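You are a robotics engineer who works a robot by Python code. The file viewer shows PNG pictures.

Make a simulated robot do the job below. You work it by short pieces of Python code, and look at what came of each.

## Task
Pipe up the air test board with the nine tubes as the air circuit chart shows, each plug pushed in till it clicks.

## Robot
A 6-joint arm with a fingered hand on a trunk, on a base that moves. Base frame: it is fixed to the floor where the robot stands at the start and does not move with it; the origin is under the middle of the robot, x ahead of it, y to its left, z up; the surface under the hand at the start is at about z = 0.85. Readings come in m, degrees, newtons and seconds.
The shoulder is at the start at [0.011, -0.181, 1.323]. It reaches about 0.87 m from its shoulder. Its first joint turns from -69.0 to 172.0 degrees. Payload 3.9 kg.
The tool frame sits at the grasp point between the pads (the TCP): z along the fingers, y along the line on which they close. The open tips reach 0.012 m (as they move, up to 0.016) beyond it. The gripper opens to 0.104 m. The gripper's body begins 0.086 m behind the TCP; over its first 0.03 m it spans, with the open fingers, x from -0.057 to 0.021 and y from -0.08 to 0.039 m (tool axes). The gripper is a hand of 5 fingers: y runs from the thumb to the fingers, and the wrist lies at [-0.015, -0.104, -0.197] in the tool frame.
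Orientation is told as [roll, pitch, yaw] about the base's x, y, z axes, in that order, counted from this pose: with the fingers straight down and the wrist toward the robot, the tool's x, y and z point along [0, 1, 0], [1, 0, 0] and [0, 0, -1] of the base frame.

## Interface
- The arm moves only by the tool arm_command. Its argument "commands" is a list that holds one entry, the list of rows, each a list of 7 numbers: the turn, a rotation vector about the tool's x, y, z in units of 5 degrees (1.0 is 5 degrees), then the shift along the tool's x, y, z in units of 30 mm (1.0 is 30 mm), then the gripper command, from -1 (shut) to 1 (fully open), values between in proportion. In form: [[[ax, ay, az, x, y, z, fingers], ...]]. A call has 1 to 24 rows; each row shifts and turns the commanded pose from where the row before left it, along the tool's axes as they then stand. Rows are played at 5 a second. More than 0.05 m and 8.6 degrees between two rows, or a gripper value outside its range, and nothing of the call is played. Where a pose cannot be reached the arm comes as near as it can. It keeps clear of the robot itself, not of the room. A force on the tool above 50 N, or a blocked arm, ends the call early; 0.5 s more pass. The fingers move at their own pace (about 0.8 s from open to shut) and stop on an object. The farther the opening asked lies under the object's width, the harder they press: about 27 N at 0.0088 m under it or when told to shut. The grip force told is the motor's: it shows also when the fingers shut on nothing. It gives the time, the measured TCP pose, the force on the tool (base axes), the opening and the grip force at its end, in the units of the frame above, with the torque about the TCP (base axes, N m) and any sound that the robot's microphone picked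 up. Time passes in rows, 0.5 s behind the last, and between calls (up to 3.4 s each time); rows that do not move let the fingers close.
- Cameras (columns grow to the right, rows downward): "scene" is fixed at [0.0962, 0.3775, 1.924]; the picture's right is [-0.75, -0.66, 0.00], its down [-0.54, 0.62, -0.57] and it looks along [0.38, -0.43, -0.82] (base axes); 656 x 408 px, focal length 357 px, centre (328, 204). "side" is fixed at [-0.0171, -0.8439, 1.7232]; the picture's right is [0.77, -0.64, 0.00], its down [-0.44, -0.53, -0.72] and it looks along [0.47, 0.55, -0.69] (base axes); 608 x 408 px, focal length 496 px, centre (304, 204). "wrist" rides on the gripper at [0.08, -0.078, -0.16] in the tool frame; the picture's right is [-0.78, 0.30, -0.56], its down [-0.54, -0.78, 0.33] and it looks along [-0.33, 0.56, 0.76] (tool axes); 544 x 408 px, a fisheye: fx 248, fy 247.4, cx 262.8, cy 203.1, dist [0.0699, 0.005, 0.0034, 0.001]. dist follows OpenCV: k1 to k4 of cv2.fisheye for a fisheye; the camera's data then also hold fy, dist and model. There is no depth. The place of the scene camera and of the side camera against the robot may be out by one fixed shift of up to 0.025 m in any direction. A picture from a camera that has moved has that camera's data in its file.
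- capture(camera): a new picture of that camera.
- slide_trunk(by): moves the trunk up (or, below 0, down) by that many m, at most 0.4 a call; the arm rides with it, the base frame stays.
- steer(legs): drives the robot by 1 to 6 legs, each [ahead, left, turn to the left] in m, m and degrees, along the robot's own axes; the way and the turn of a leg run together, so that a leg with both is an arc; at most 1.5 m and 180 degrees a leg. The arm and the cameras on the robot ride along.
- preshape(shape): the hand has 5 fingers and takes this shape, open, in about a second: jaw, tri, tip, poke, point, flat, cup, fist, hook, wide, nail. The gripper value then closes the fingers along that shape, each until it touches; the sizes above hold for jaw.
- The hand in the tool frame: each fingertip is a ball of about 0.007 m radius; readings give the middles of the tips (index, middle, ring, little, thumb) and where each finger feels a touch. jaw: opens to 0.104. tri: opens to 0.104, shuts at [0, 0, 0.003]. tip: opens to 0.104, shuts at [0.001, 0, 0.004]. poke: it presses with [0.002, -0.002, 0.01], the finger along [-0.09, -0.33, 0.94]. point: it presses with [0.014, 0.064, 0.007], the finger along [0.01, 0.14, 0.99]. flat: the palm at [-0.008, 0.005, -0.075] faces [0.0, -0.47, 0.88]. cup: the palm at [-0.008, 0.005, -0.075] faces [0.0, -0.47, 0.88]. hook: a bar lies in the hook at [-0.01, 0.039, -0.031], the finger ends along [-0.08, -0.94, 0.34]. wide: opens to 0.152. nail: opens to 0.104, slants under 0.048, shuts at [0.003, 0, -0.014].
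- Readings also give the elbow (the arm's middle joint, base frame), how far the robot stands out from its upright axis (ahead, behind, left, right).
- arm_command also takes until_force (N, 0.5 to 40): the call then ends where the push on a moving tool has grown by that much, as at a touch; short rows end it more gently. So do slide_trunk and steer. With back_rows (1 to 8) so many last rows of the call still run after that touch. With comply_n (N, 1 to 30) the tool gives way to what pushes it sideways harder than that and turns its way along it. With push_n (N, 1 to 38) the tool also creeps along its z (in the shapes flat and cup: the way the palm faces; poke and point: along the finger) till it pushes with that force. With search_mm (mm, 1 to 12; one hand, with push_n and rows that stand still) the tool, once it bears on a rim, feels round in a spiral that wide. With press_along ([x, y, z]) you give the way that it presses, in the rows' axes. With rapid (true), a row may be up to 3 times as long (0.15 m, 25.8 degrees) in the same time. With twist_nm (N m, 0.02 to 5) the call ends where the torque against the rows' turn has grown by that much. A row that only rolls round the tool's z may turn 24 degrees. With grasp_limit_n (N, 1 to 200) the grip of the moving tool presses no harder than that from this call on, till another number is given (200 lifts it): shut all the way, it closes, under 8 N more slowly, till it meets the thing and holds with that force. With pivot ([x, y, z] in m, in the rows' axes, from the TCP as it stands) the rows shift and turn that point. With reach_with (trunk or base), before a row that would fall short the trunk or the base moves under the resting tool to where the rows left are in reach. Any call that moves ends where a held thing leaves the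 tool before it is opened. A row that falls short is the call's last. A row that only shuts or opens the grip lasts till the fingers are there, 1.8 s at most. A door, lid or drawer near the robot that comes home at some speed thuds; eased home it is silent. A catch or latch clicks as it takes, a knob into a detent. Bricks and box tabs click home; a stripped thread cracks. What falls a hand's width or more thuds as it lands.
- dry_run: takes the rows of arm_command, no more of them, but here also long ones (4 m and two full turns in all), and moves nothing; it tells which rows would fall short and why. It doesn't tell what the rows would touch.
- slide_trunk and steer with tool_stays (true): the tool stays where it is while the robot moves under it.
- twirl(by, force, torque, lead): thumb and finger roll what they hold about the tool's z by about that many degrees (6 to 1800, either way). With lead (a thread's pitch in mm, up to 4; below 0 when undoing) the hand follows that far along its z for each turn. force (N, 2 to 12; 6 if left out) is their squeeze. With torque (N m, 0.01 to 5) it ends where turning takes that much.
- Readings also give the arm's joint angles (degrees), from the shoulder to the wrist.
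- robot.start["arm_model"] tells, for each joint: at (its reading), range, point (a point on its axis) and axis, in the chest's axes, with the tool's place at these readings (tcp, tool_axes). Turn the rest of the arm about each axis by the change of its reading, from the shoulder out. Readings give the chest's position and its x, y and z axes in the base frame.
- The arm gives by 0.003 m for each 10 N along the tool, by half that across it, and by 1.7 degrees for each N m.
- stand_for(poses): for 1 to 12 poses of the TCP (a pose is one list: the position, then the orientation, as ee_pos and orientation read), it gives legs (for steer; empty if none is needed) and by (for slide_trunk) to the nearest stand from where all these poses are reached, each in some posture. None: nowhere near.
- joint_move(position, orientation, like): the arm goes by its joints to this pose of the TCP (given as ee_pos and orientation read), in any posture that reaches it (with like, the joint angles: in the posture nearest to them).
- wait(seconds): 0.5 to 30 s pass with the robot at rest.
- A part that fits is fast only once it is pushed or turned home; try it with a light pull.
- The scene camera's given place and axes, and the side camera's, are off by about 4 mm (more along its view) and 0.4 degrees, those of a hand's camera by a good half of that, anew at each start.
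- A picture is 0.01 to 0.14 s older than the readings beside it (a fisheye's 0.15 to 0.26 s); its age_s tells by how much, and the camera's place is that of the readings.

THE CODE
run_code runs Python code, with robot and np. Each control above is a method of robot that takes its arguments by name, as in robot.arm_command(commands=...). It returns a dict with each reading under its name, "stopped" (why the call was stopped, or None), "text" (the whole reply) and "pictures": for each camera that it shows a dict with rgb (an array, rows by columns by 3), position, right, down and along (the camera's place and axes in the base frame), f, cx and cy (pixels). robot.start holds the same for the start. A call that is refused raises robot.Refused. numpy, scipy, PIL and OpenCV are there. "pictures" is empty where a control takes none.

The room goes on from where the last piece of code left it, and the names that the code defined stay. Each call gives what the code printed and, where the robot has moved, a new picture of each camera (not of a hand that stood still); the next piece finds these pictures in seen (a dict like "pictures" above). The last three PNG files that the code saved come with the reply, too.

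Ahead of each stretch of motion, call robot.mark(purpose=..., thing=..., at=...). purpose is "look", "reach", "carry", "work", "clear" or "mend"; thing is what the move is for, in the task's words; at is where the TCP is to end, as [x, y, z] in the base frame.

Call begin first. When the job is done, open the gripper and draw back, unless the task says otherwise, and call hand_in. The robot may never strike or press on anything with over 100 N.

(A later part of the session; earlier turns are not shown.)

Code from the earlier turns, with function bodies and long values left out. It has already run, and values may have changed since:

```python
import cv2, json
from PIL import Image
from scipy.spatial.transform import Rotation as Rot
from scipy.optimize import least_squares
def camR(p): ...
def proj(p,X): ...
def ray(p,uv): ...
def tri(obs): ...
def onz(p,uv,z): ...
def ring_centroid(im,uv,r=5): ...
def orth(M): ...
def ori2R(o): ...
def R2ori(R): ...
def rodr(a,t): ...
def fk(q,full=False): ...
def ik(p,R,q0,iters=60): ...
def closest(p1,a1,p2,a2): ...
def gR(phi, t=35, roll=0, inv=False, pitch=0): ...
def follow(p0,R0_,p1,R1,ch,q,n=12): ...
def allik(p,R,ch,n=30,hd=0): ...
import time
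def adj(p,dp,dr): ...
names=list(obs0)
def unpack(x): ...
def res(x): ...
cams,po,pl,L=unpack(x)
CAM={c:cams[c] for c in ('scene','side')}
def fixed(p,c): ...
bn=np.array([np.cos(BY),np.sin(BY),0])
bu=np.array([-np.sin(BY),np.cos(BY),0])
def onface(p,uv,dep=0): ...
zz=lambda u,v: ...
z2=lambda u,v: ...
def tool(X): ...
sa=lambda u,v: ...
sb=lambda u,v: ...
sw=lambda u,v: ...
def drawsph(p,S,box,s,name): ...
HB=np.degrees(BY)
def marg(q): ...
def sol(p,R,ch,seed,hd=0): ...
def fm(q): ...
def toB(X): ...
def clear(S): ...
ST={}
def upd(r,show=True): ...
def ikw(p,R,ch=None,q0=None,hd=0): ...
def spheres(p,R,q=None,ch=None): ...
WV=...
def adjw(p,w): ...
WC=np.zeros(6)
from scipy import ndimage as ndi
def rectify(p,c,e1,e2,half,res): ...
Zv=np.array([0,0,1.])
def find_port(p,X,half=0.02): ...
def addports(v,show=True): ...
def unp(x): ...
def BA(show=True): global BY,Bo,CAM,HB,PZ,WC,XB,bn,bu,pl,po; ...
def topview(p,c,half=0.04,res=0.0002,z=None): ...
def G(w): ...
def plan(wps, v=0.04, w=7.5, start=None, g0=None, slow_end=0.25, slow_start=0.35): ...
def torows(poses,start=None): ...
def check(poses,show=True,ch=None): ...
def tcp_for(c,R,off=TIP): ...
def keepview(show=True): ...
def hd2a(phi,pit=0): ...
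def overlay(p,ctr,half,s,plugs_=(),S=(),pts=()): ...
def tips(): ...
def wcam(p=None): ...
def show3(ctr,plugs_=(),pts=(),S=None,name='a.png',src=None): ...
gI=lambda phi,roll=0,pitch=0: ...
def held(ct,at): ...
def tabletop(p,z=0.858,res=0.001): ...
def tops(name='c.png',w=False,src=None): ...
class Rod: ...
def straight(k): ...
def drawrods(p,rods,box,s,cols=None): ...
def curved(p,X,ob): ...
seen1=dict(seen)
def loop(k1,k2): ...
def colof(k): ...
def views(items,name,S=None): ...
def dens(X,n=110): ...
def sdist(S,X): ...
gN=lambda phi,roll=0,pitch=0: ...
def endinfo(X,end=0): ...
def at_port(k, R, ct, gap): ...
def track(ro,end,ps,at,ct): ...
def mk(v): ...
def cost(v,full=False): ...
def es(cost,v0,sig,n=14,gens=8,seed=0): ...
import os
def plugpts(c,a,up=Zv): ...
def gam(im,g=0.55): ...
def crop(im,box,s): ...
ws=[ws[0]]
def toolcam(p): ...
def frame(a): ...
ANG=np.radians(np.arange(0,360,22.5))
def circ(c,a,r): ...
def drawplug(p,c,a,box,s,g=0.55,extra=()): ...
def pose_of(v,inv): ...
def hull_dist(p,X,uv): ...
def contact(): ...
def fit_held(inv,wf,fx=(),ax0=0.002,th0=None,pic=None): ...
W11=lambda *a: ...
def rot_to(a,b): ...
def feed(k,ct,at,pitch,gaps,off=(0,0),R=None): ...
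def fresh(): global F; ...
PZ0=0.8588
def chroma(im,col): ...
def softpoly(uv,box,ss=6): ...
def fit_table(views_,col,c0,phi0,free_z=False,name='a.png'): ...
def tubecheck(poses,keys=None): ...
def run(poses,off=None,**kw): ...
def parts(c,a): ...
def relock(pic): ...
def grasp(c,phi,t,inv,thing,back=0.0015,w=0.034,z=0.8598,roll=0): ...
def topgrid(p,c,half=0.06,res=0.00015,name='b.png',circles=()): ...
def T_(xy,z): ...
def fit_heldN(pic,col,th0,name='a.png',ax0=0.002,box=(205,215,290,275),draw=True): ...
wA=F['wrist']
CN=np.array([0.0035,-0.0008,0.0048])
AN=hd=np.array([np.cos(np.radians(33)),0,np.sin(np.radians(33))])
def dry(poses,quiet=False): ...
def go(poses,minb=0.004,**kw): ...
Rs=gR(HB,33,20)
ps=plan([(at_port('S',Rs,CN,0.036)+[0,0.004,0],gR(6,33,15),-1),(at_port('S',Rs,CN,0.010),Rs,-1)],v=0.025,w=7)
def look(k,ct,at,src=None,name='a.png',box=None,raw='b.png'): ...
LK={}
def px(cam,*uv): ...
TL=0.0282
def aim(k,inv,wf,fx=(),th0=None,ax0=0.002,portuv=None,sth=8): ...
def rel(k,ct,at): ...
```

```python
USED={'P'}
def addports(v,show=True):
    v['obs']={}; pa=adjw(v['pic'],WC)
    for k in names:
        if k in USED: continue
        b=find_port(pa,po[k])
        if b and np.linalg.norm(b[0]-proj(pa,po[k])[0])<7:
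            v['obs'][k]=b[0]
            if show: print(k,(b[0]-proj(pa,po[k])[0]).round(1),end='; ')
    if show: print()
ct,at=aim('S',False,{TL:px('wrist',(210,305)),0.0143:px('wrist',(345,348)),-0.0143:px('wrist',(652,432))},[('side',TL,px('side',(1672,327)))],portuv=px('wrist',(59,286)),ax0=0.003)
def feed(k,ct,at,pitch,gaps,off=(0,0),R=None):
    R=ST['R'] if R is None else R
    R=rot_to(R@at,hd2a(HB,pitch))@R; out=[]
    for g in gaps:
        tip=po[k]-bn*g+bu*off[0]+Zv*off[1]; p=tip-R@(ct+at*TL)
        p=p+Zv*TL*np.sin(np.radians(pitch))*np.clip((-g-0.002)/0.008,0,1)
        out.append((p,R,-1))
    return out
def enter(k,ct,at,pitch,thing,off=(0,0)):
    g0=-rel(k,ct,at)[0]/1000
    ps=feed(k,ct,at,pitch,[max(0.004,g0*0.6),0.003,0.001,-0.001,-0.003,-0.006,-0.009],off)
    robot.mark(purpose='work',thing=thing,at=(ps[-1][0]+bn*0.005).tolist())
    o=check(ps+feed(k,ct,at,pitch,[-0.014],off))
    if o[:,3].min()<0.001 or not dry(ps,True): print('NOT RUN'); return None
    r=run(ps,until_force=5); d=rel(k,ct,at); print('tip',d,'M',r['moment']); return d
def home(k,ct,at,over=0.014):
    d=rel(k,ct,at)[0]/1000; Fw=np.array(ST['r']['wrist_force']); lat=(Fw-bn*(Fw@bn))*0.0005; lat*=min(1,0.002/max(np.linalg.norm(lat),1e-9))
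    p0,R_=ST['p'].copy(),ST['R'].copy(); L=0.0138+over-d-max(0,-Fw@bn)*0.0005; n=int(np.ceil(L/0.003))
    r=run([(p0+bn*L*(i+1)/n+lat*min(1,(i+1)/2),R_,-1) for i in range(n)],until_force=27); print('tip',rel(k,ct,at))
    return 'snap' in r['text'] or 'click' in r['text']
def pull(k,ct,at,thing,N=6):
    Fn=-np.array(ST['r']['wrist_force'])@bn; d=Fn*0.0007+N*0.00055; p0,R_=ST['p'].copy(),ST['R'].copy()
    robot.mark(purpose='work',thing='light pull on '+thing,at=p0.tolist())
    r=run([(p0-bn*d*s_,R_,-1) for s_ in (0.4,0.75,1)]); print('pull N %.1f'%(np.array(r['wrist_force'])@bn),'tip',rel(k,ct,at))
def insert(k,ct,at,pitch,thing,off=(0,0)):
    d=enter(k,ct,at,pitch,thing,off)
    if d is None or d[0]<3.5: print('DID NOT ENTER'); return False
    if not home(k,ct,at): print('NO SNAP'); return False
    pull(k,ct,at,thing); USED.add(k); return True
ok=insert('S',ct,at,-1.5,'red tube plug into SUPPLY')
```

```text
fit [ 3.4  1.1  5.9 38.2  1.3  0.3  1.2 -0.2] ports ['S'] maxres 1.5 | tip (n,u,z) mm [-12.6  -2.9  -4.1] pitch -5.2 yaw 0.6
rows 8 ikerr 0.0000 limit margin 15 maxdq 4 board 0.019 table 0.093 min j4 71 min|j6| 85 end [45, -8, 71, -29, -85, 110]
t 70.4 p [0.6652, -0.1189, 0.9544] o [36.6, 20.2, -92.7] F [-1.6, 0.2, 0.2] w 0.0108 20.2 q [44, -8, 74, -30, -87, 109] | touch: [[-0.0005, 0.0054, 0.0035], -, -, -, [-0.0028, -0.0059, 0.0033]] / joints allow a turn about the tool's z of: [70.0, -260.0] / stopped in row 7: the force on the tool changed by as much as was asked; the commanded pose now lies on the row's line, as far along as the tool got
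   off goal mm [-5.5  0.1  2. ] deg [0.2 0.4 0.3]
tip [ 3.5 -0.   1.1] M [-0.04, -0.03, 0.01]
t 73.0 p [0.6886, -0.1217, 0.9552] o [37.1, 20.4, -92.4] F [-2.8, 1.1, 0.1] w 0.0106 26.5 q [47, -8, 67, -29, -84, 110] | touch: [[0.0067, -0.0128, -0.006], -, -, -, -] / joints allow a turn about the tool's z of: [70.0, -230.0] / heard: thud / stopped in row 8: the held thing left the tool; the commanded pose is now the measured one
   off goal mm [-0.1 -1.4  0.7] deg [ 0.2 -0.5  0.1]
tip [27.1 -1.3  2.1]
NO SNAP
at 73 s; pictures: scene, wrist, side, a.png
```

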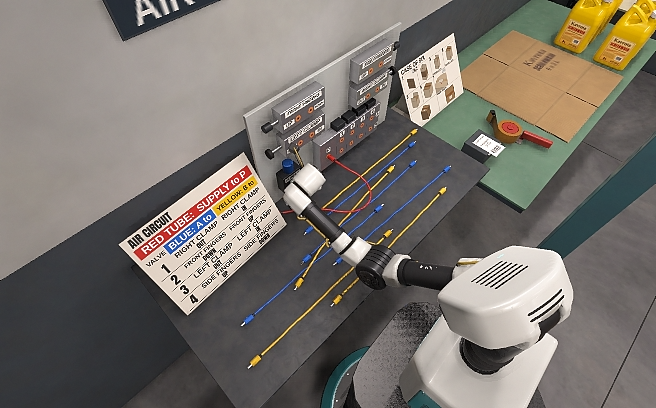

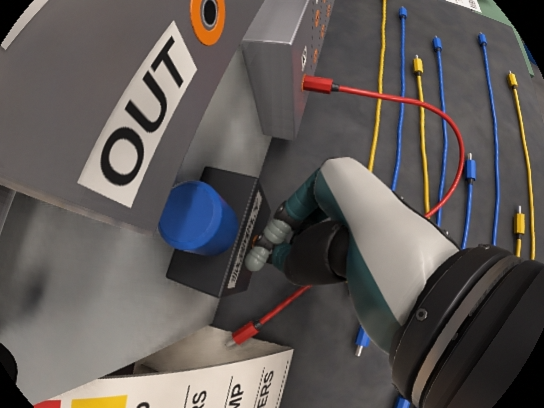

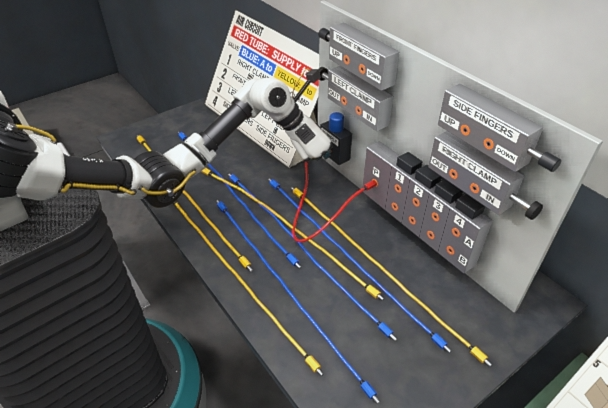

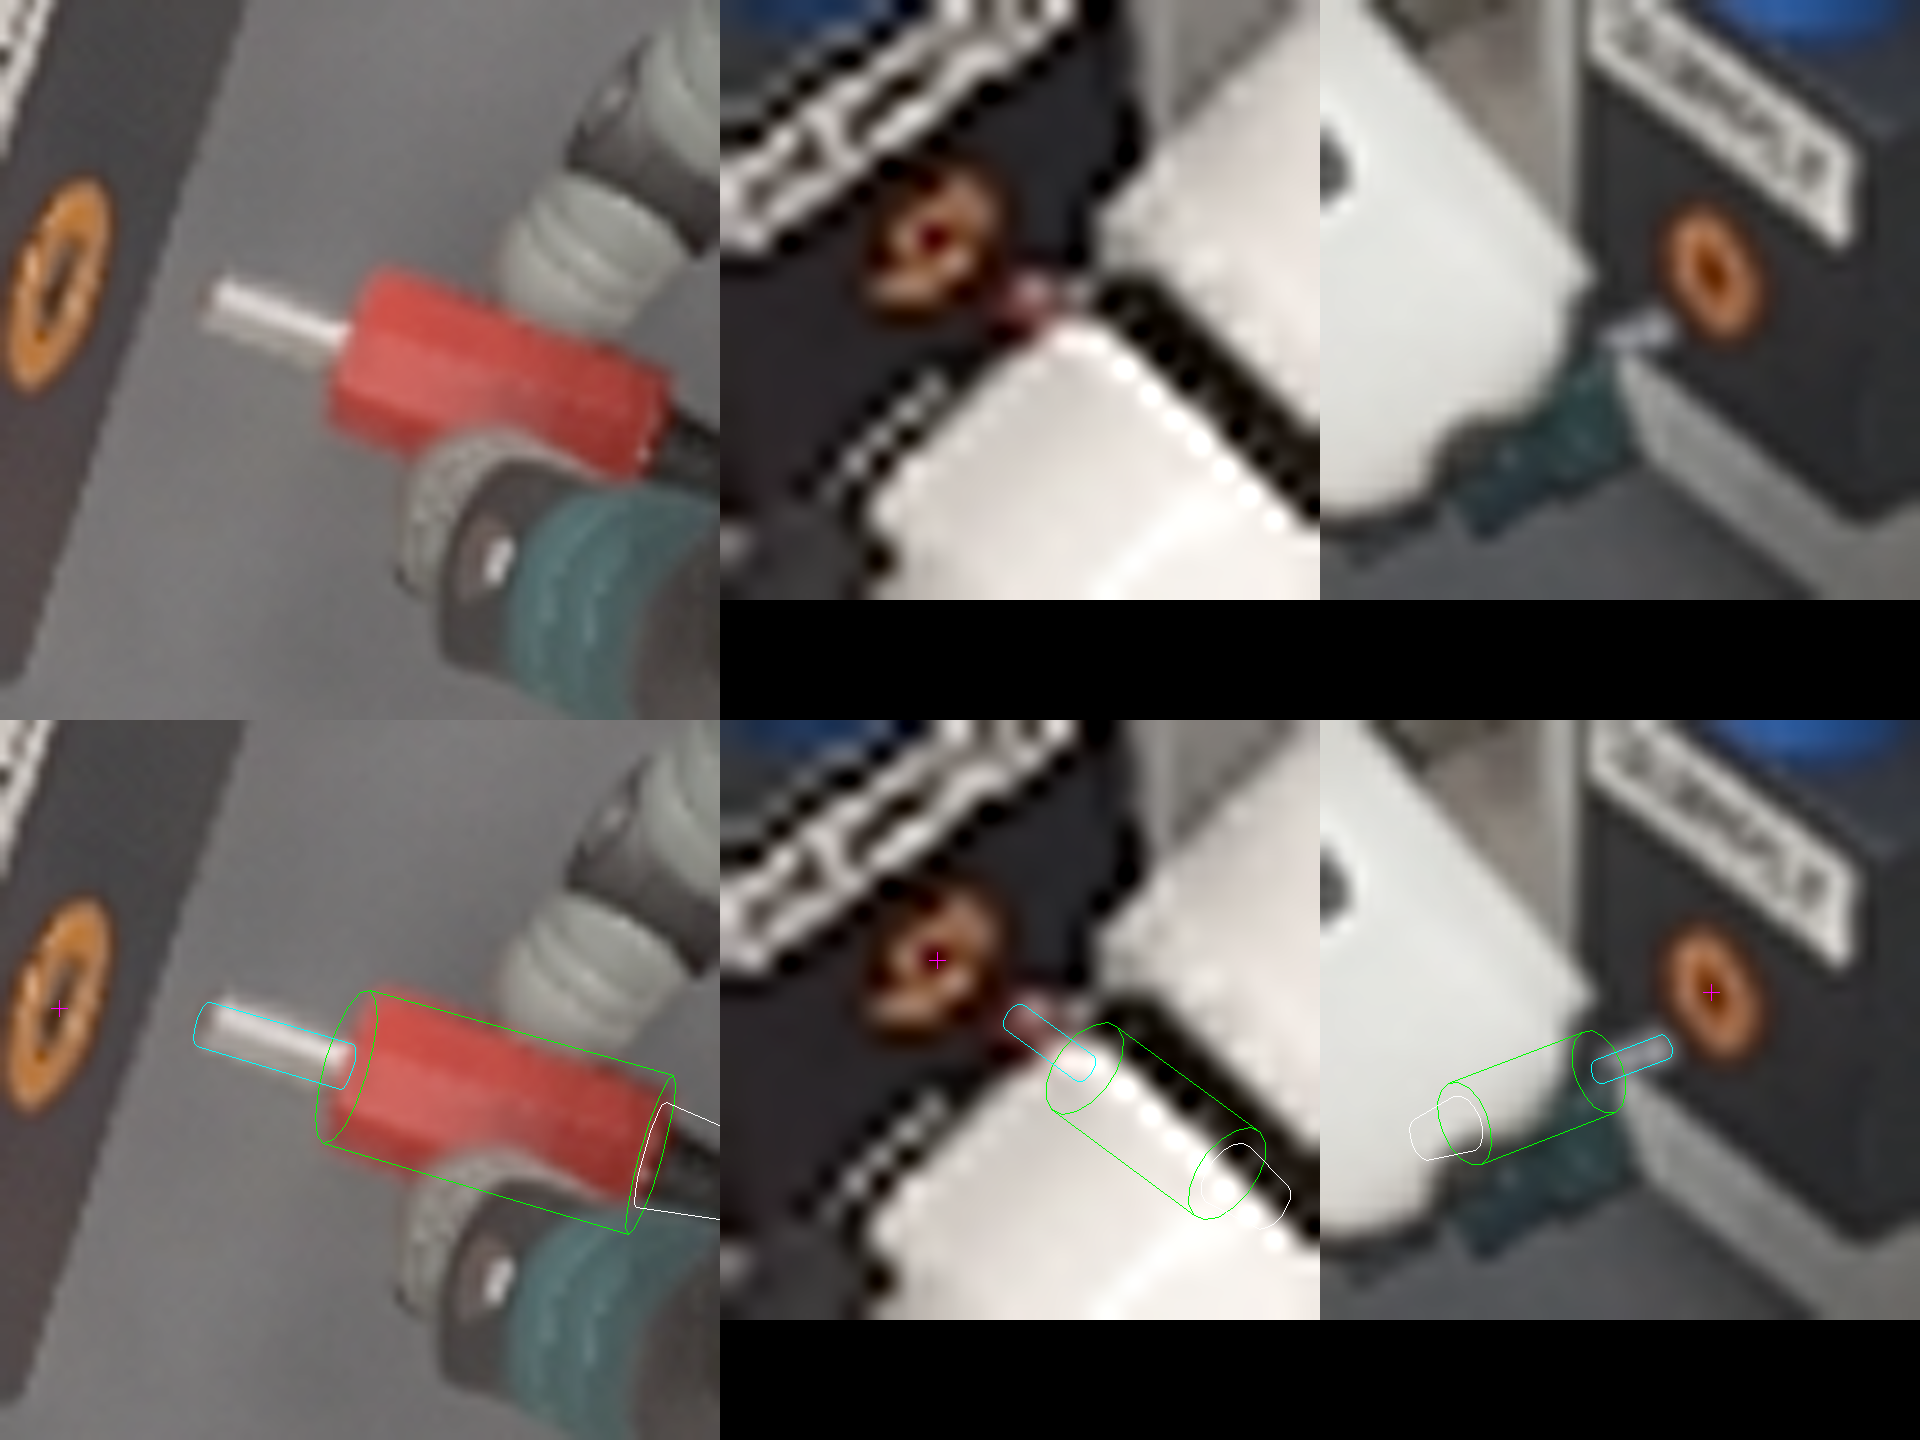

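```python
fresh(); relock(F['wrist'])
X=onz(wcam(F['wrist']),(245,333),PZ0); print(X)
cR,phR=fit_table([wcam(F['wrist'])],'r',X,55)
topgrid(wcam(F['wrist']),[0.63,-0.08],half=0.15,res=0.0003)
tops(src=F)
```

```text
[ 0.7008 -0.0276  0.8588]
plug [ 0.7001 -0.0281  0.8588] heading 51.1 [-0.6 -0.5 -3.9]
at 75 s; pictures: a.png, b.png, c.png
```

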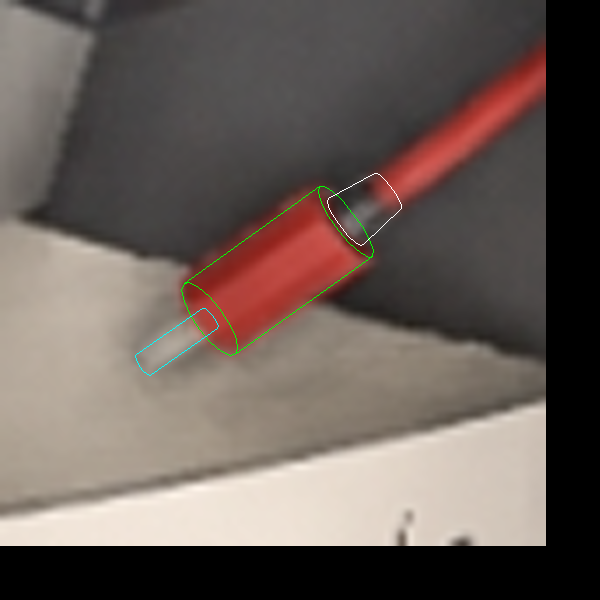

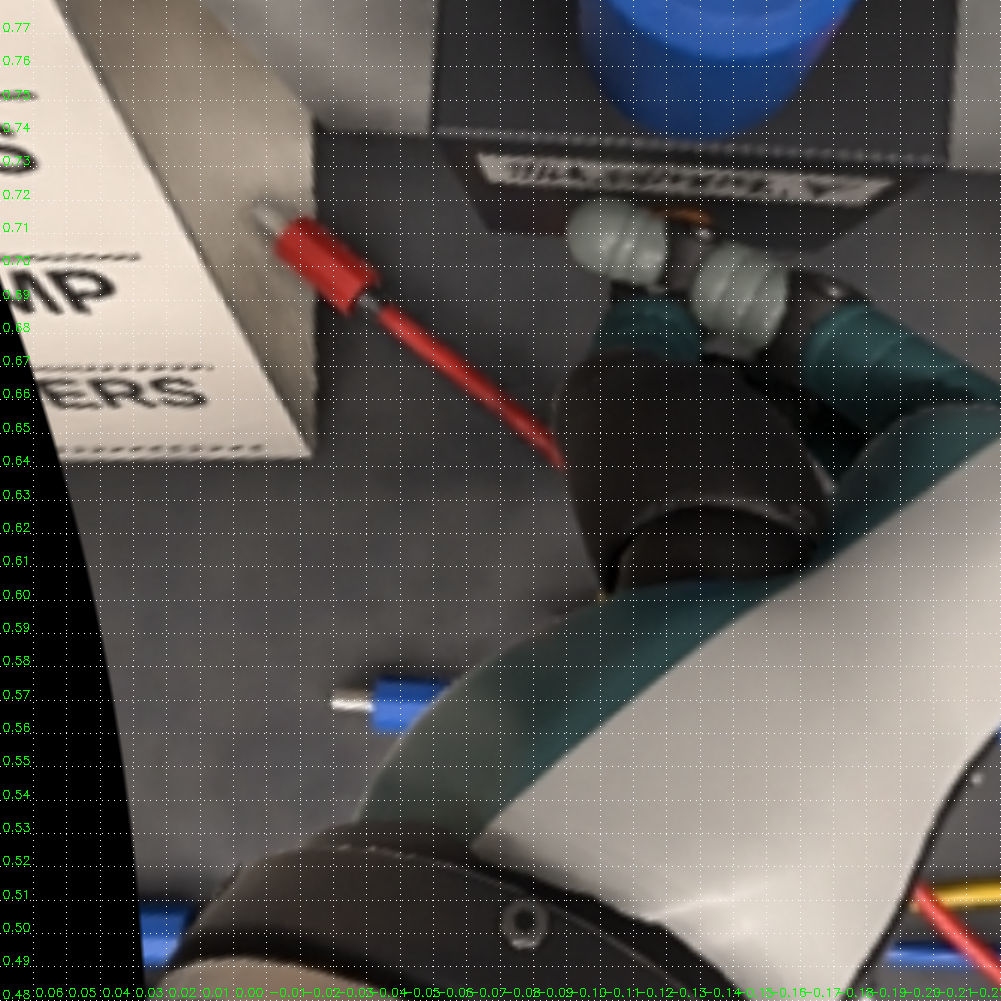

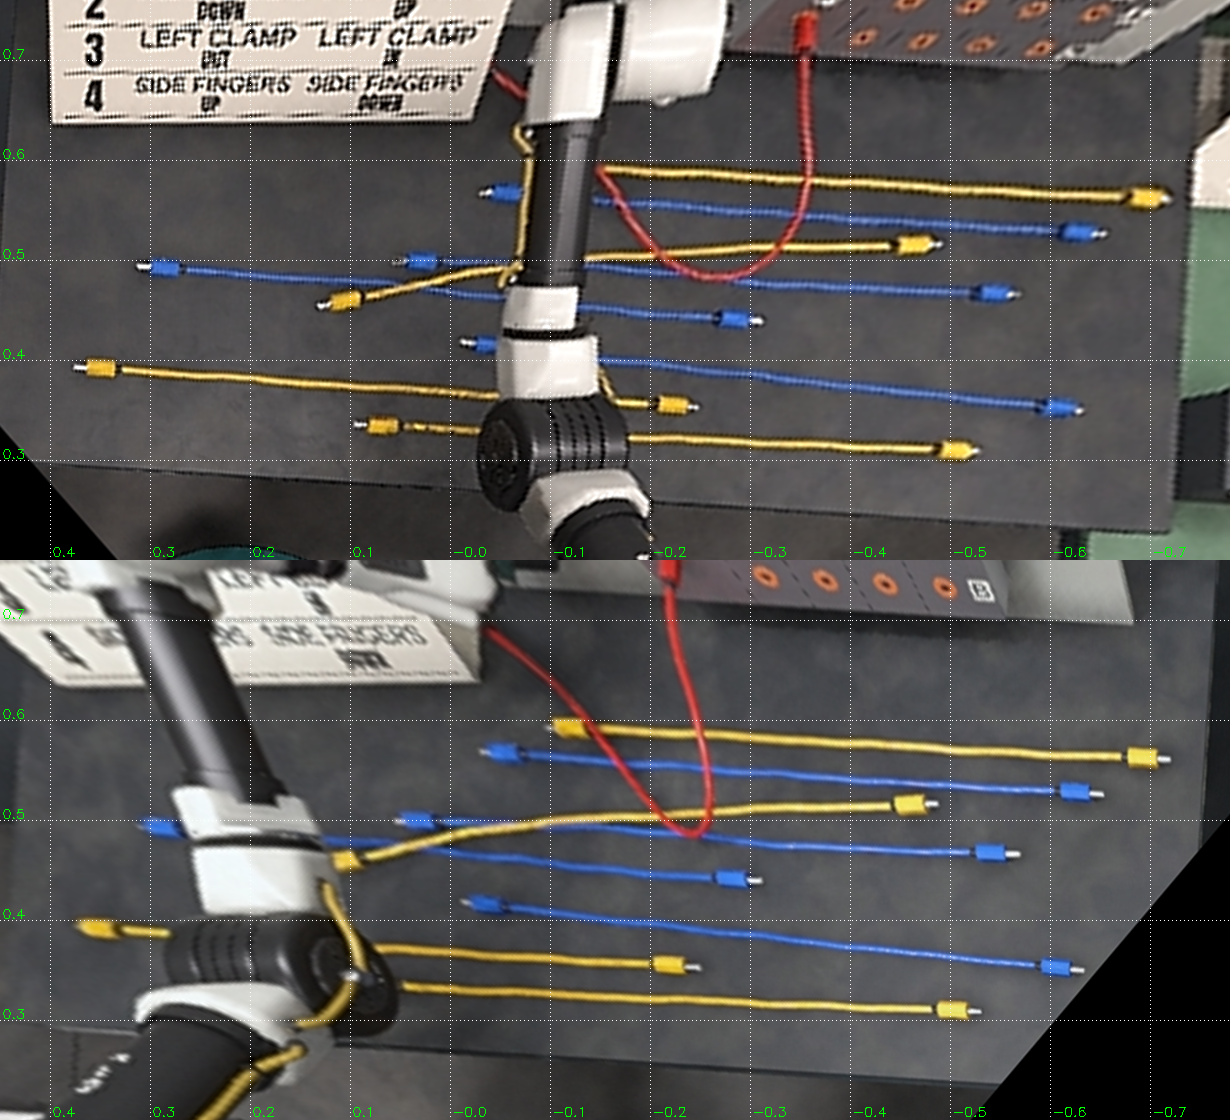

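```python
LOG=[]
_upd=upd
def upd(r,show=True):
    LOG.append(r); return _upd(r,show)
ims=[crop(wA['rgb'],(175,225,285,305),9),crop(wA['rgb'],(60,335,170,408),9)]
Image.fromarray(np.vstack(ims)).save('a.png')
Image.fromarray(np.hstack([crop(WV[3]['pic']['rgb'],(0,250,70,320),12),crop(WV[4]['pic']['rgb'],(145,305,215,375),12)])).save('b.png')
```

```text
at 75 s; pictures: a.png, b.png
```

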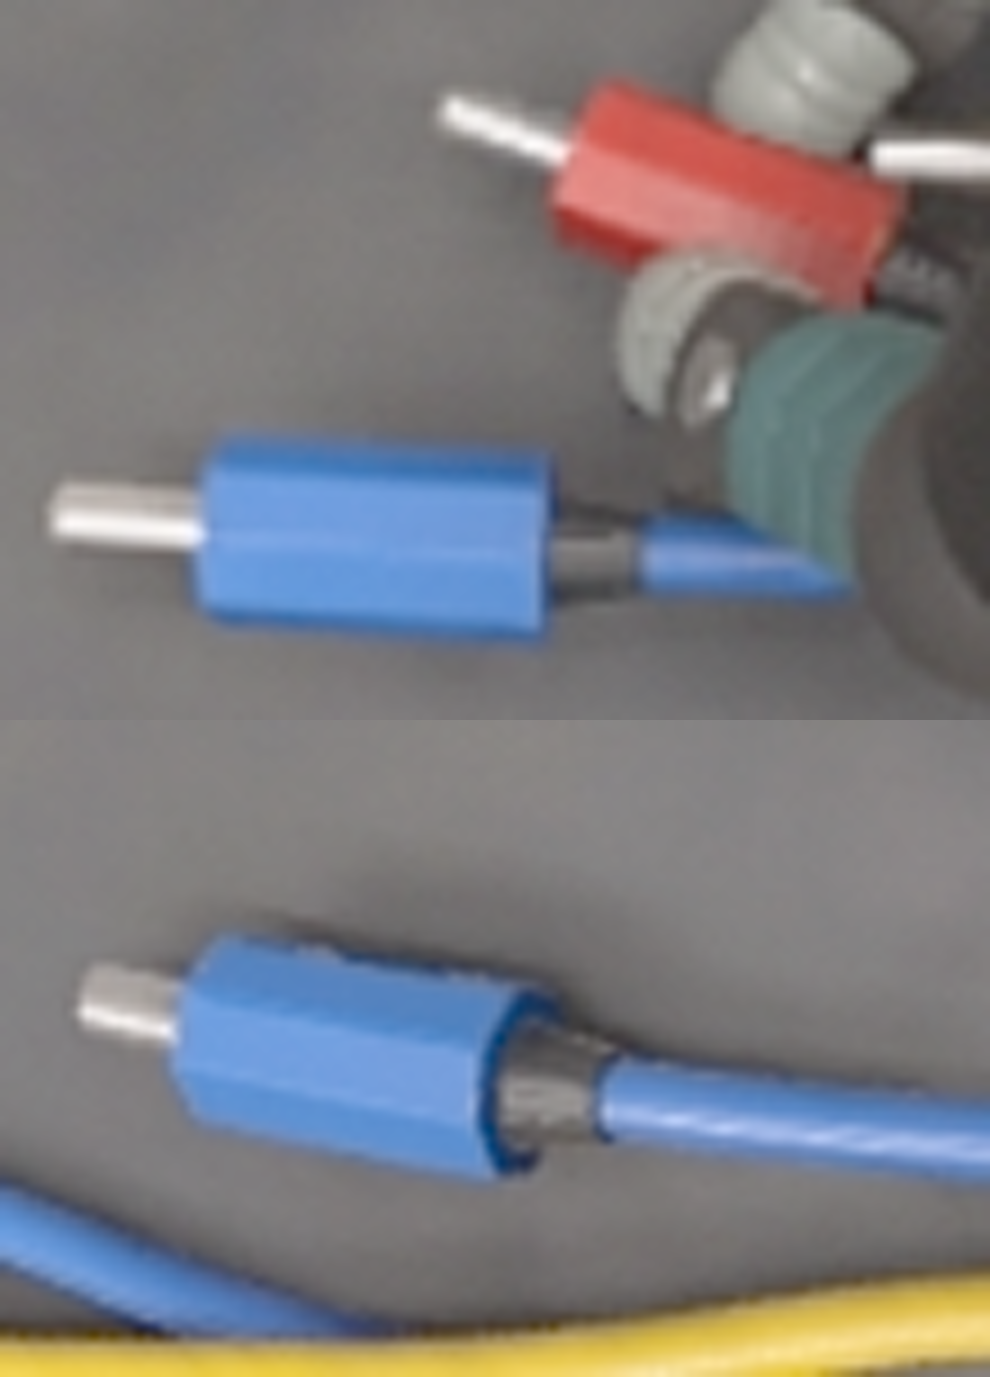

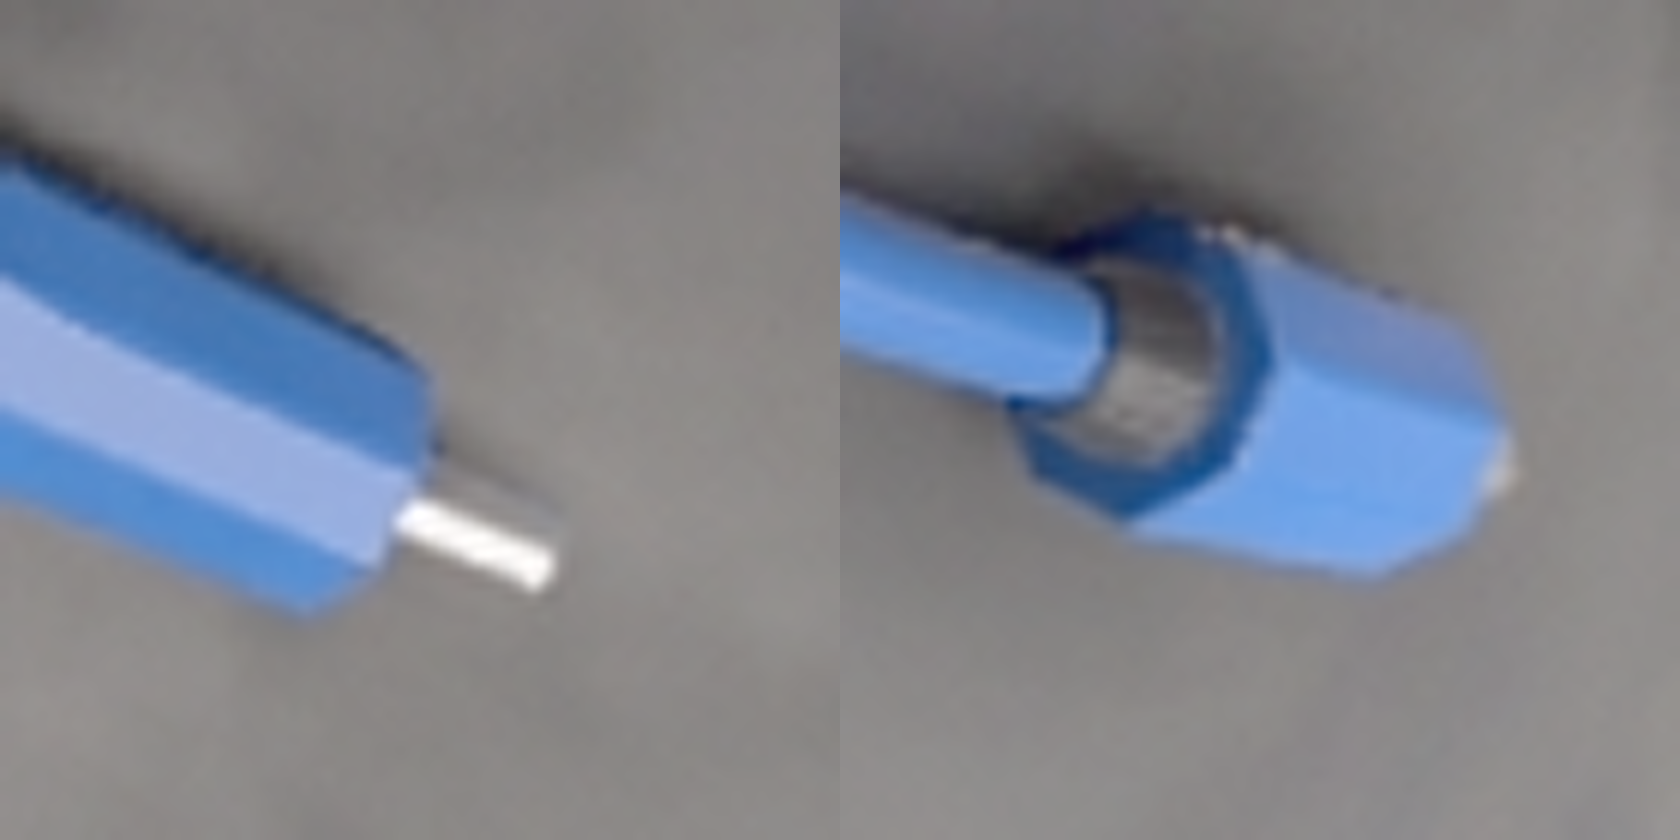

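```python
GEO=dict(R=0.0078,h=0.0142,rs=0.0027,ls=0.0282,rb0=0.0047,rb1=0.0036,lb=0.0222,rt=0.003)
def facets(c,a,roll,cam,ref,g):
    s=np.cross(ref,a); s/=np.linalg.norm(s); u=np.cross(a,s); v=cam-c
    def ring(d,r,ang): return c+a*d+r*(np.outer(np.cos(ang),s)+np.outer(np.sin(ang),u))
    def strips(d0,r0,d1,r1,n,l0):
        m=cam-(c+a*(d0+d1)/2); a0=np.arctan2(m@u,m@s); ang=a0+np.arcsin(np.linspace(-1,1,n+1))
        A,B=ring(d0,r0,ang),ring(d1,r1,ang); out=[(l0+i,np.array([A[i],A[i+1],B[i+1],B[i]])) for i in range(n)]
        if m@a>0: out.append((l0+n,ring(max(d0,d1),r1 if d1>d0 else r0,ANG)))
        else: out.append((l0+n,ring(min(d0,d1),r0 if d1>d0 else r1,ANG)))
        return out
    ang=np.radians(roll+22.5+45*np.arange(9)); A,B=ring(-g['h'],g['R'],ang),ring(g['h'],g['R'],ang); body=[]
    for i in range(8):
        nrm=np.cos(ang[i]+np.pi/8)*s+np.sin(ang[i]+np.pi/8)*u
        if nrm@(cam-A[i])>0: body.append((1+i,np.array([A[i],A[i+1],B[i+1],B[i]])))
    if (cam-A[0])@a<0: body.append((9,A[:8]))
    if (cam-B[0])@a>0: body.append((9,B[:8]))
    stem=strips(g['h'],g['rs'],g['ls'],g['rs'],4,10); boot=strips(-g['h'],g['rb0'],-g['lb'],g['rb1'],3,15); tube=strips(-g['lb'],g['rt'],-g['lb']-0.008,g['rt'],3,19)
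    fr=(cam-B[0])@a>0; bk=(cam-A[0])@a<0
    if fr: return tube+boot+body+stem
    if bk: return stem+body+(boot+tube if (cam-c)@a<-g['lb'] else tube+boot)
    return stem+tube+boot+body
NL=23
class Photo:
    def __init__(s,p,box,W=None,ref=np.array([0,1.,0]),ss=6):
        s.p,s.box,s.ref,s.ss=p,box,ref,ss; x0,y0,x1,y1=box; s.rgb=np.ascontiguousarray(p['rgb'][y0:y1,x0:x1]); s.H,s.Wd=s.rgb.shape[:2]
        s.Y=cv2.cvtColor(s.rgb,cv2.COLOR_RGB2YCrCb).astype(np.float32); s.W0=np.ones((s.H,s.Wd)) if W is None else W
        yy,xx=np.mgrid[0:s.H*ss,0:s.Wd*ss]; s.idx=((yy//ss)*s.Wd+xx//ss).ravel()*NL; s.cam=np.array(p['position'])
        yy,xx=np.mgrid[0:s.H,0:s.Wd]; s.uv=np.stack([xx+x0+0.5,yy+y0+0.5],-1)
    def cover(s,c,a,roll,g):
        fs=facets(c,a,roll,s.cam,s.ref,g); uv=np.round(((proj(s.p,np.vstack([f[1] for f in fs]))-s.box[:2])*s.ss-0.5)*16).astype(np.int32)
        m=np.zeros((s.H*s.ss,s.Wd*s.ss),np.uint8); i=0
        for l,X in fs: cv2.fillPoly(m,[uv[i:i+len(X)]],int(l),cv2.LINE_8,4); i+=len(X)
        return np.bincount(s.idx+m.ravel(),minlength=s.H*s.Wd*NL).reshape(s.H,s.Wd,NL).astype(np.float32)/s.ss**2
    def prep(s,c,a,roll,g,dil=2):
        cv=s.cover(c,a,roll,g); m=cv[...,0]<0.97; md=ndi.binary_dilation(m,iterations=dil)
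        s.bg=cv2.cvtColor(cv2.inpaint(s.rgb,md.astype(np.uint8),2,cv2.INPAINT_TELEA),cv2.COLOR_RGB2YCrCb).astype(np.float32)
        W=s.W0*ndi.binary_dilation(m,iterations=dil+1)
        for d in np.arange(0.031,0.06,0.003):
            e=proj(s.p,c-a*d)[0]; W=W*(np.linalg.norm(s.uv-e,axis=2)>5.5+(d-0.031)*200)
        s.W=W>0.5; ax=proj(s.p,np.array([c,c+a*0.014])); d=ax[1]-ax[0]; s.t=((s.uv-ax[0])@d/(d@d)).astype(np.float32)
    def res(s,c,a,roll,g,img=False):
        cv=s.cover(c,a,roll,g); out=[]; full=s.Y.copy()
        for sg,chs,wt in ((0.62,[0],1/7.),(1.35,[1,2],1/9.)):
            B=cv2.GaussianBlur(cv,(0,0),sg)[s.W]; A=np.c_[B[:,1:],B[:,1:9]*s.t[s.W][:,None]]; bg=s.bg[s.W][:,chs]
            y=s.Y[s.W][:,chs]-bg*B[:,:1]; mu=np.r_[np.full(NL-1,1.),np.zeros(8)][:,None]*s.Y[s.W][:,chs].mean(0)
            co=mu+np.linalg.solve(A.T@A+0.05*np.eye(A.shape[1]),A.T@(y-A@mu)); e=y-A@co; out.append(e.ravel()*wt)
            for j,ch in enumerate(chs): full[...,ch][s.W]-=e[:,j]
        if img: return cv2.cvtColor(np.clip(full,0,255).astype(np.uint8),cv2.COLOR_YCrCb2RGB)
        e=np.concatenate(out); return np.sign(e)*np.sqrt(2*np.log1p(e**2/2))*0.5
    def show(s,c,a,roll,g,sc=10):
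        ims=[cv2.resize(gam(im,0.6),None,fx=sc,fy=sc,interpolation=cv2.INTER_CUBIC) for im in (s.rgb,s.res(c,a,roll,g,True))]
        ims[1]=(ims[1]*cv2.resize(np.where(s.W,1,0.45),None,fx=sc,fy=sc,interpolation=cv2.INTER_NEAREST)[...,None]).astype(np.uint8)
        for l,X in facets(c,a,roll,s.cam,s.ref,g):
            if l<=9 or l in (10,13,14): cv2.polylines(ims[0],[np.round((proj(s.p,X)-s.box[:2])*sc).astype(np.int32)],True,(0,255,0),1)
        return np.hstack(ims)
def gn(res,v,step,its=8):
    v=np.array(v,float); step=np.array(step,float); r=res(v); lam=0.01
    for it in range(its):
        J=np.array([(res(v+d)-res(v-d))/2 for d in np.diag(step)]).T; Hh=J.T@J; ok=False
        for t in range(5):
            d=-np.linalg.solve(Hh+lam*np.diag(np.diag(Hh))+1e-6*np.eye(len(v)),J.T@r)
            for f in (2.0,1.0):
                r2=res(v+f*d*step)
                if r2@r2<r@r: v=v+f*d*step; r=r2; ok=True; break
            if ok: lam*=0.4; break
            lam*=6
        if not ok: break
    return v,r@r,np.sqrt(np.diag(np.linalg.inv(Hh+1e-6*np.eye(len(v)))))*step
def boxof(p,c,a,m=7):
    uv=proj(p,np.vstack(list(parts(c,a).values())+[[c-a*0.032]])); lo=np.floor(uv.min(0)-m).astype(int); hi=np.ceil(uv.max(0)+m).astype(int)
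    return (max(lo[0],0),max(lo[1],0),min(hi[0],544),min(hi[1],408))
GK=list(GEO)
def calib(pic,c0,ph0,free):
    p=wcam(pic); c0=np.r_[c0[:2],PZ0]; c0,ph0=fit_table([p],'b',c0,ph0,name='x.png'); Ph=Photo(p,boxof(p,c0,hd2a(ph0)),ref=Zv)
    def un(v):
        g=dict(GEO)
        if free=='geo': g.update({k:GEO[k]+v[4+i]*0.001 for i,k in enumerate(GK)}); return c0+np.r_[v[:2],0]*0.001,hd2a(ph0+v[2]),v[3],g
        return c0+np.r_[v[:2],v[4]]*0.001,hd2a(ph0+v[2],v[5]),v[3],g
    n=len(GK) if free=='geo' else 2; best=None
    for r0 in (0,15,30):
        v=np.r_[0,0,0,r0,np.zeros(n)]
        for k in range(2):
            Ph.prep(*un(v)); v,cs,sd_=gn(lambda v:np.r_[Ph.res(*un(v)),v[4:]/(1.0 if free=='geo' else np.array([2,10]))],v,[0.15,0.15,0.6,2]+([0.15]*n if free=='geo' else [0.3,1.0]))
        cs/=Ph.W.sum()
        if best is None or cs<best[0]: best=(cs,v,sd_)
    print(free,round(best[0],3),best[1].round(2),best[2].round(2)); Ph.prep(*un(best[1])); return Ph.show(*un(best[1]),sc=8)
t0=time.time(); print(GK)
sets=[(wA,pl['B1_L'],86),(wA,pl['B2_L'],87),(WV[7]['pic'],pl['B1_L'],86),(WV[4]['pic'],pl['B1_R'],-94),(WV[2]['pic'],pl['B2_R'],-94)]
ims=[calib(*a,'geo') for a in sets]; print(time.time()-t0)
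def stack(ims,name):
    w=max(i.shape[1] for i in ims); Image.fromarray(np.vstack([np.pad(i,((0,4),(0,w-i.shape[1]),(0,0))) for i in ims])).save(name)
stack(ims,'a.png'); os.remove('x.png')
```

```text
['R', 'h', 'rs', 'ls', 'rb0', 'rb1', 'lb', 'rt']
plug [ 0.5686 -0.0564  0.8588] heading 84.9 [ 1.3 -1.8 -1.1]
geo 0.08 [ 0.1  -0.38  0.07 44.61 -0.02 -0.36  0.12 -0.75 -0.13 -0.08 -0.51 -0.64] [0.04 0.06 0.13 0.63 0.05 0.06 0.08 0.1  0.36 0.27 0.21 0.19]
plug [0.5004 0.028  0.8588] heading 89.0 [ 1.9 -2.2  2. ]
geo 0.131 [ 0.06 -0.4  -0.42  0.95 -0.21 -0.3   0.42 -1.67 -0.45 -0.1  -0.82 -0.41] [0.04 0.06 0.12 0.74 0.05 0.05 0.1  0.18 0.22 0.27 0.15 0.12]
plug [ 0.5685 -0.0576  0.8588] heading 86.0 [ 1.2 -3.  -0. ]
geo 0.135 [ 0.12 -0.39  0.05  0.17 -0.23 -0.42  0.14 -1.82 -0.32  0.02 -1.33 -0.75] [0.04 0.07 0.12 0.81 0.07 0.07 0.11 0.22 0.21 0.25 0.19 0.16]
plug [ 0.5286 -0.6202  0.8588] heading -94.4 [ 0.   5.  -0.4]
geo 0.164 [ 0.25 -1.44  0.02 -0.77 -0.36 -0.29 -0.18 -0.4   0.43 -0.83 -0.48 -0.33] [0.05 0.16 0.15 0.75 0.05 0.14 0.3  0.89 0.14 0.14 0.3  0.09]
plug [ 0.4673 -0.5413  0.8588] heading -92.0 [-0.2 -0.2  2. ]
geo 0.071 [-0.34  0.09 -0.73 42.91 -0.   -0.26 -0.32 -1.07 -0.25  0.92 -0.29  0.5 ] [0.12 0.13 0.38 1.62 0.13 0.12 0.34 0.35 0.52 0.44 0.48 0.45]
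29.529923677444458
at 75 s; pictures: a.png
```

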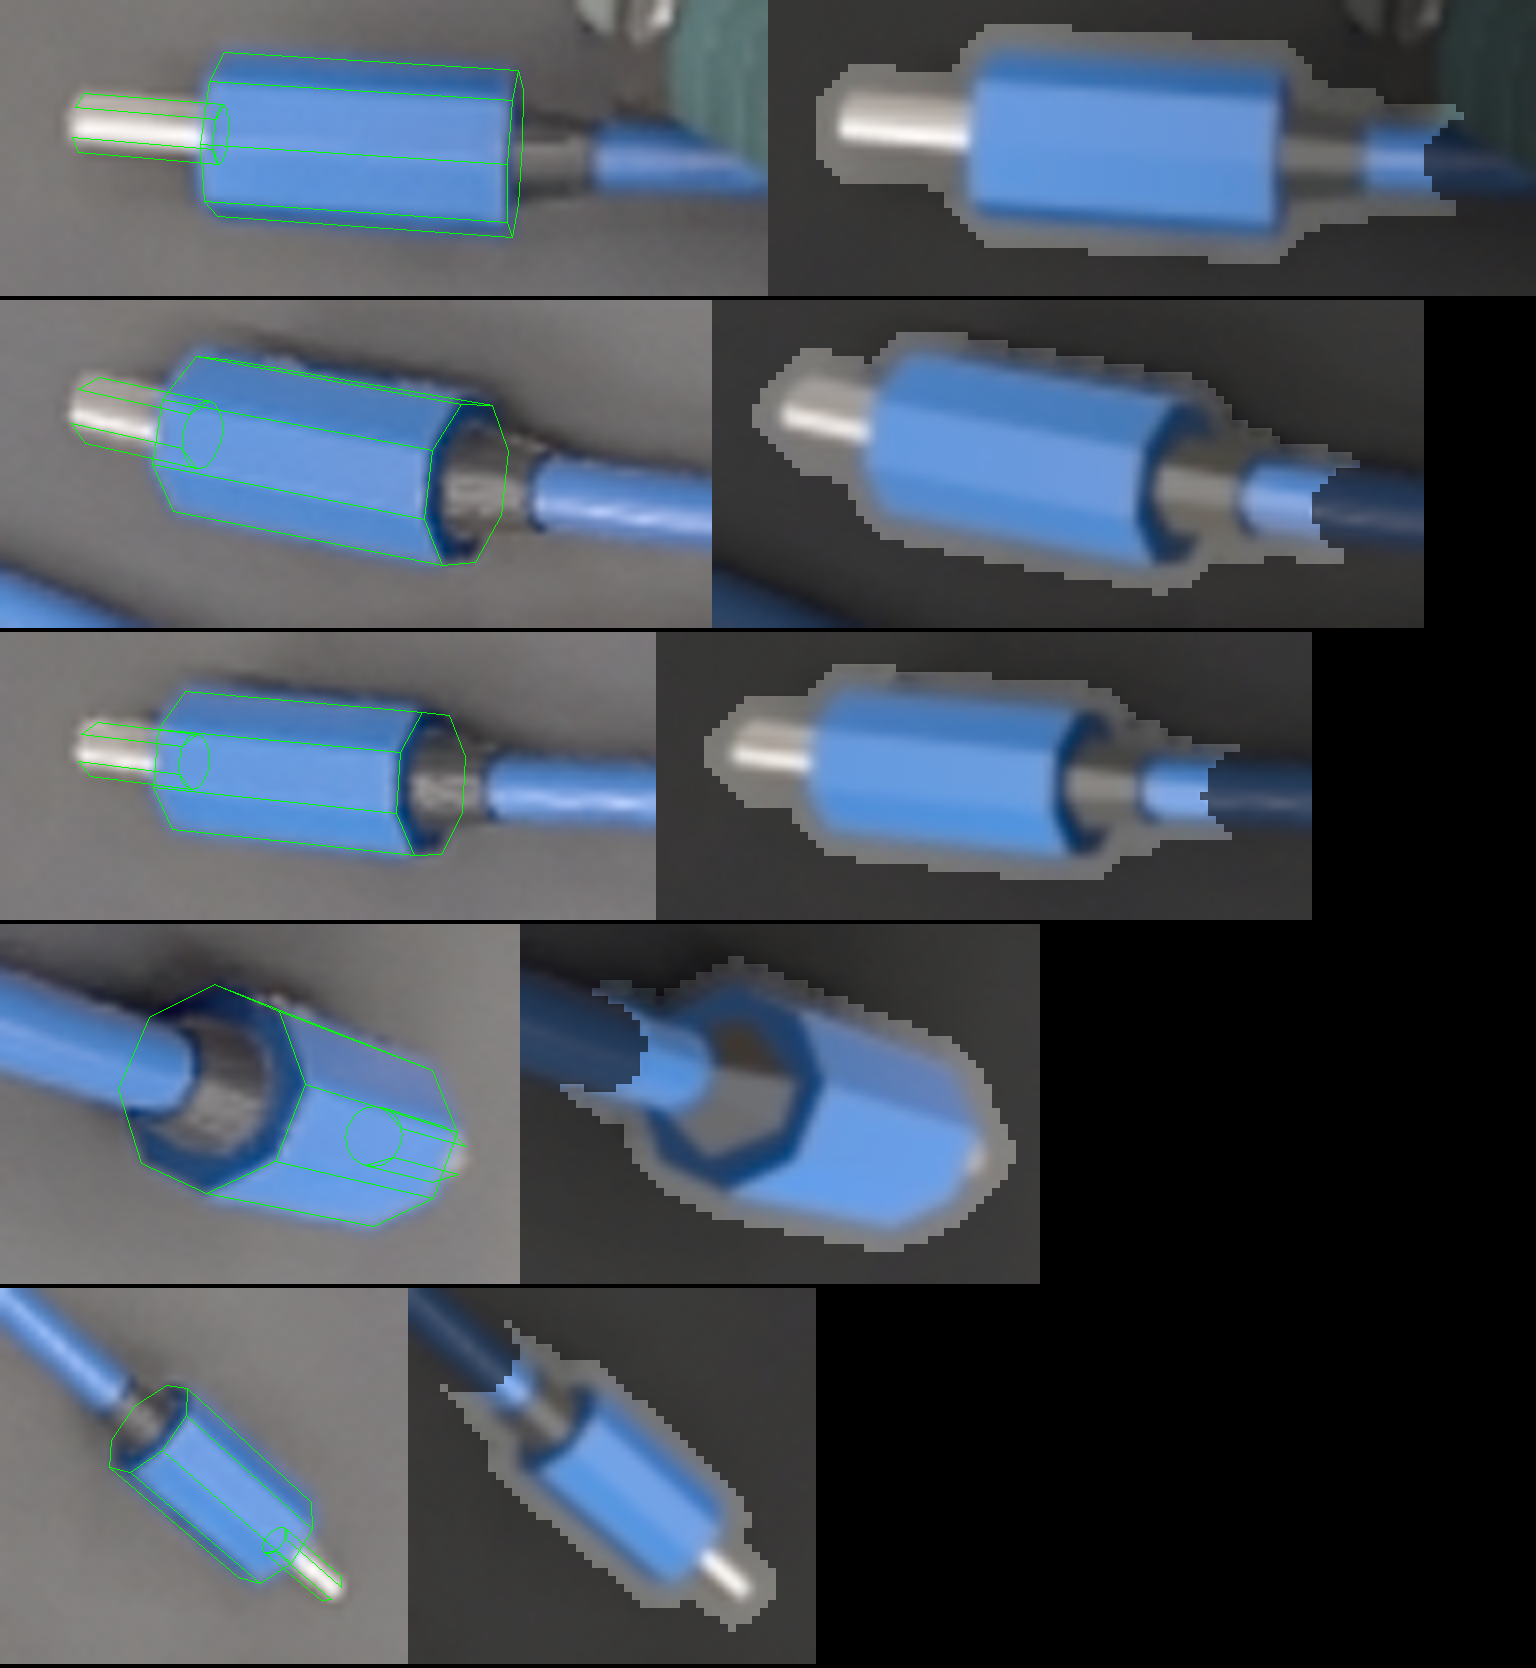

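```python
GEO.update(R=0.00762,h=0.0139,rs=0.0029,ls=0.0272,rb0=0.0046,rb1=0.0036,lb=0.0215,rt=0.0027); TL=0.0275
ims=[calib(*a,'pose') for a in sets[:4]]; os.remove('x.png')
def thumbmask(pic,box,ft,grow=0):
    tc=toolcam(pic); x0,y0,x1,y1=box; yy,xx=np.mgrid[y0:y1,x0:x1]+0.5; tu=proj(tc,ft)[0]
    du,dv=xx-tu[0],yy-tu[1]
    occ=(np.hypot(du-1.5,dv)<12.5+grow)|((du>0)&(dv>-12.5-grow+np.minimum(du,12)*0.42)&(dv<25))|(xx>281-(yy-250)*0.45)
    return (~occ).astype(float)
def held_fit(pic,inv,th0,ft,cp,starts=None,ax0=0.003,grow=0,sth=12):
    tc=toolcam(pic); box=(230,218,284,272) if inv else (212,222,286,270)
    Ph=Photo(tc,box,thumbmask(pic,box,ft,grow))
    def un(v): c,a=pose_of(v,inv); return c,a,v[5],GEO
    def res(v):
        c,a,ro,g=un(v); d=c-cp
        return np.r_[Ph.res(c,a,ro,g),(d@a-ax0)/0.003,(d-a*(d@a))/[0.0008,0.0008,0.0008],v[4]/5,(v[3]-th0)/sth]
    out=[]
    for th,ro in starts or [(th0,0),(th0-10,0),(th0+6,0),(th0-4,22)]:
        a=pose_of([0,0,0,th,0],inv)[1]; v=np.r_[(cp+a*ax0)*1000+[0,0.7,0],th,0,ro]
        for k in range(3):
            Ph.prep(*un(v),dil=3 if k==0 else 2); v,cs,sd_=gn(res,v,[0.2,0.15,0.25,1,0.6,2],its=6)
        out.append((cs/Ph.W.sum(),v,sd_))
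    out.sort(key=lambda o:o[0])
    for o in out: print('  ',round(o[0],3),o[1].round(1),'tip',((lambda c,a:c+a*TL)(*pose_of(o[1],inv))*1000).round(1))
    v=out[0][1]; Ph.prep(*un(v)); print('sd',out[0][2].round(1)); return pose_of(v,inv),Ph.show(*un(v),sc=11)
(c_,a_),im1=held_fit(wA,False,34,np.array([0.0007,-0.0129,0.0027]),np.array([0.0009,-0.0008,0.0032]))
(c_,a_),im2=held_fit(ws[-1],True,40,np.array([0.0015,-0.0113,0.0024]),np.array([0.0014,-0.0003,0.0031]))
(c_,a_),im3=held_fit(seen1['wrist'],True,40,np.array([0.0004,-0.0118,0.0027]),np.array([0.001,0.0002,0.0028]))
stack([im1,im2,im3],'a.png')
```

```text
plug [ 0.5686 -0.0564  0.8588] heading 84.9 [ 1.3 -1.8 -1.1]
pose 0.087 [-0.   -0.32  0.29 44.95  0.34  0.79] [0.07 0.07 0.18 0.82 0.27 0.44]
plug [0.5004 0.028  0.8588] heading 89.0 [ 1.9 -2.2  2. ]
pose 0.133 [-0.03  0.31 -0.37  0.87 -1.07  0.6 ] [0.04 0.21 0.12 0.75 0.35 0.35]
plug [ 0.5685 -0.0576  0.8588] heading 86.0 [ 1.2 -3.  -0. ]
pose 0.135 [ 0.03  0.13 -0.06  1.67 -1.05 -0.95] [0.04 0.22 0.12 0.85 0.35 0.37]
plug [ 0.5286 -0.6202  0.8588] heading -94.4 [ 0.   5.  -0.4]
pose 0.171 [-0.   -3.51  0.22 -0.72 -1.07  0.23] [0.06 0.24 0.17 0.74 0.13 0.24]
   0.209 [ 3.3  0.5  4.3 31.5  0.6 12.8] tip [26.7  0.8 18.7]
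   0.21 [ 3.2  0.4  4.  35.1  2.4 12.5] tip [25.6  1.5 19.8]
   0.211 [ 3.1  0.4  3.8 36.7  3.  13.1] tip [25.2  1.9 20.3]
   0.217 [ 3.6 -0.1  3.  36.2  2.6 13.6] tip [25.8  1.2 19.3]
sd [0.1 0.1 0.2 0.6 0.3 0.8]
   0.088 [ 0.3 -0.7  4.  32.2 -3.4 -0.2] tip [-22.9  -2.4  18.6]
   0.089 [ 0.4 -0.5  4.1 33.  -2.3 -0.5] tip [-22.6  -1.6  19. ]
   0.089 [ 0.4 -0.6  4.2 33.  -2.8 -0.7] tip [-22.7  -1.9  19.1]
   0.094 [ 1.  -1.1  3.1 33.3 -2.8 -1.8] tip [-22.   -2.5  18.2]
sd [0.3 0.3 0.5 1.3 1.  2.2]
   0.182 [ 1.   1.1  4.3 43.9 -1.2 -0.5] tip [-18.8   0.5  23.4]
   0.192 [ 1.6  1.2  2.5 42.7  2.1  9. ] tip [-18.6   2.2  21.1]
   0.195 [ 0.7  0.5  4.3 42.5 -3.7 -1.9] tip [-19.6  -1.3  22.9]
   0.196 [ 0.9  0.2  3.8 42.4 -3.6 -1.1] tip [-19.4  -1.5  22.3]
sd [0.3 0.4 0.5 0.7 1.2 1.6]
at 75 s; pictures: a.png
```

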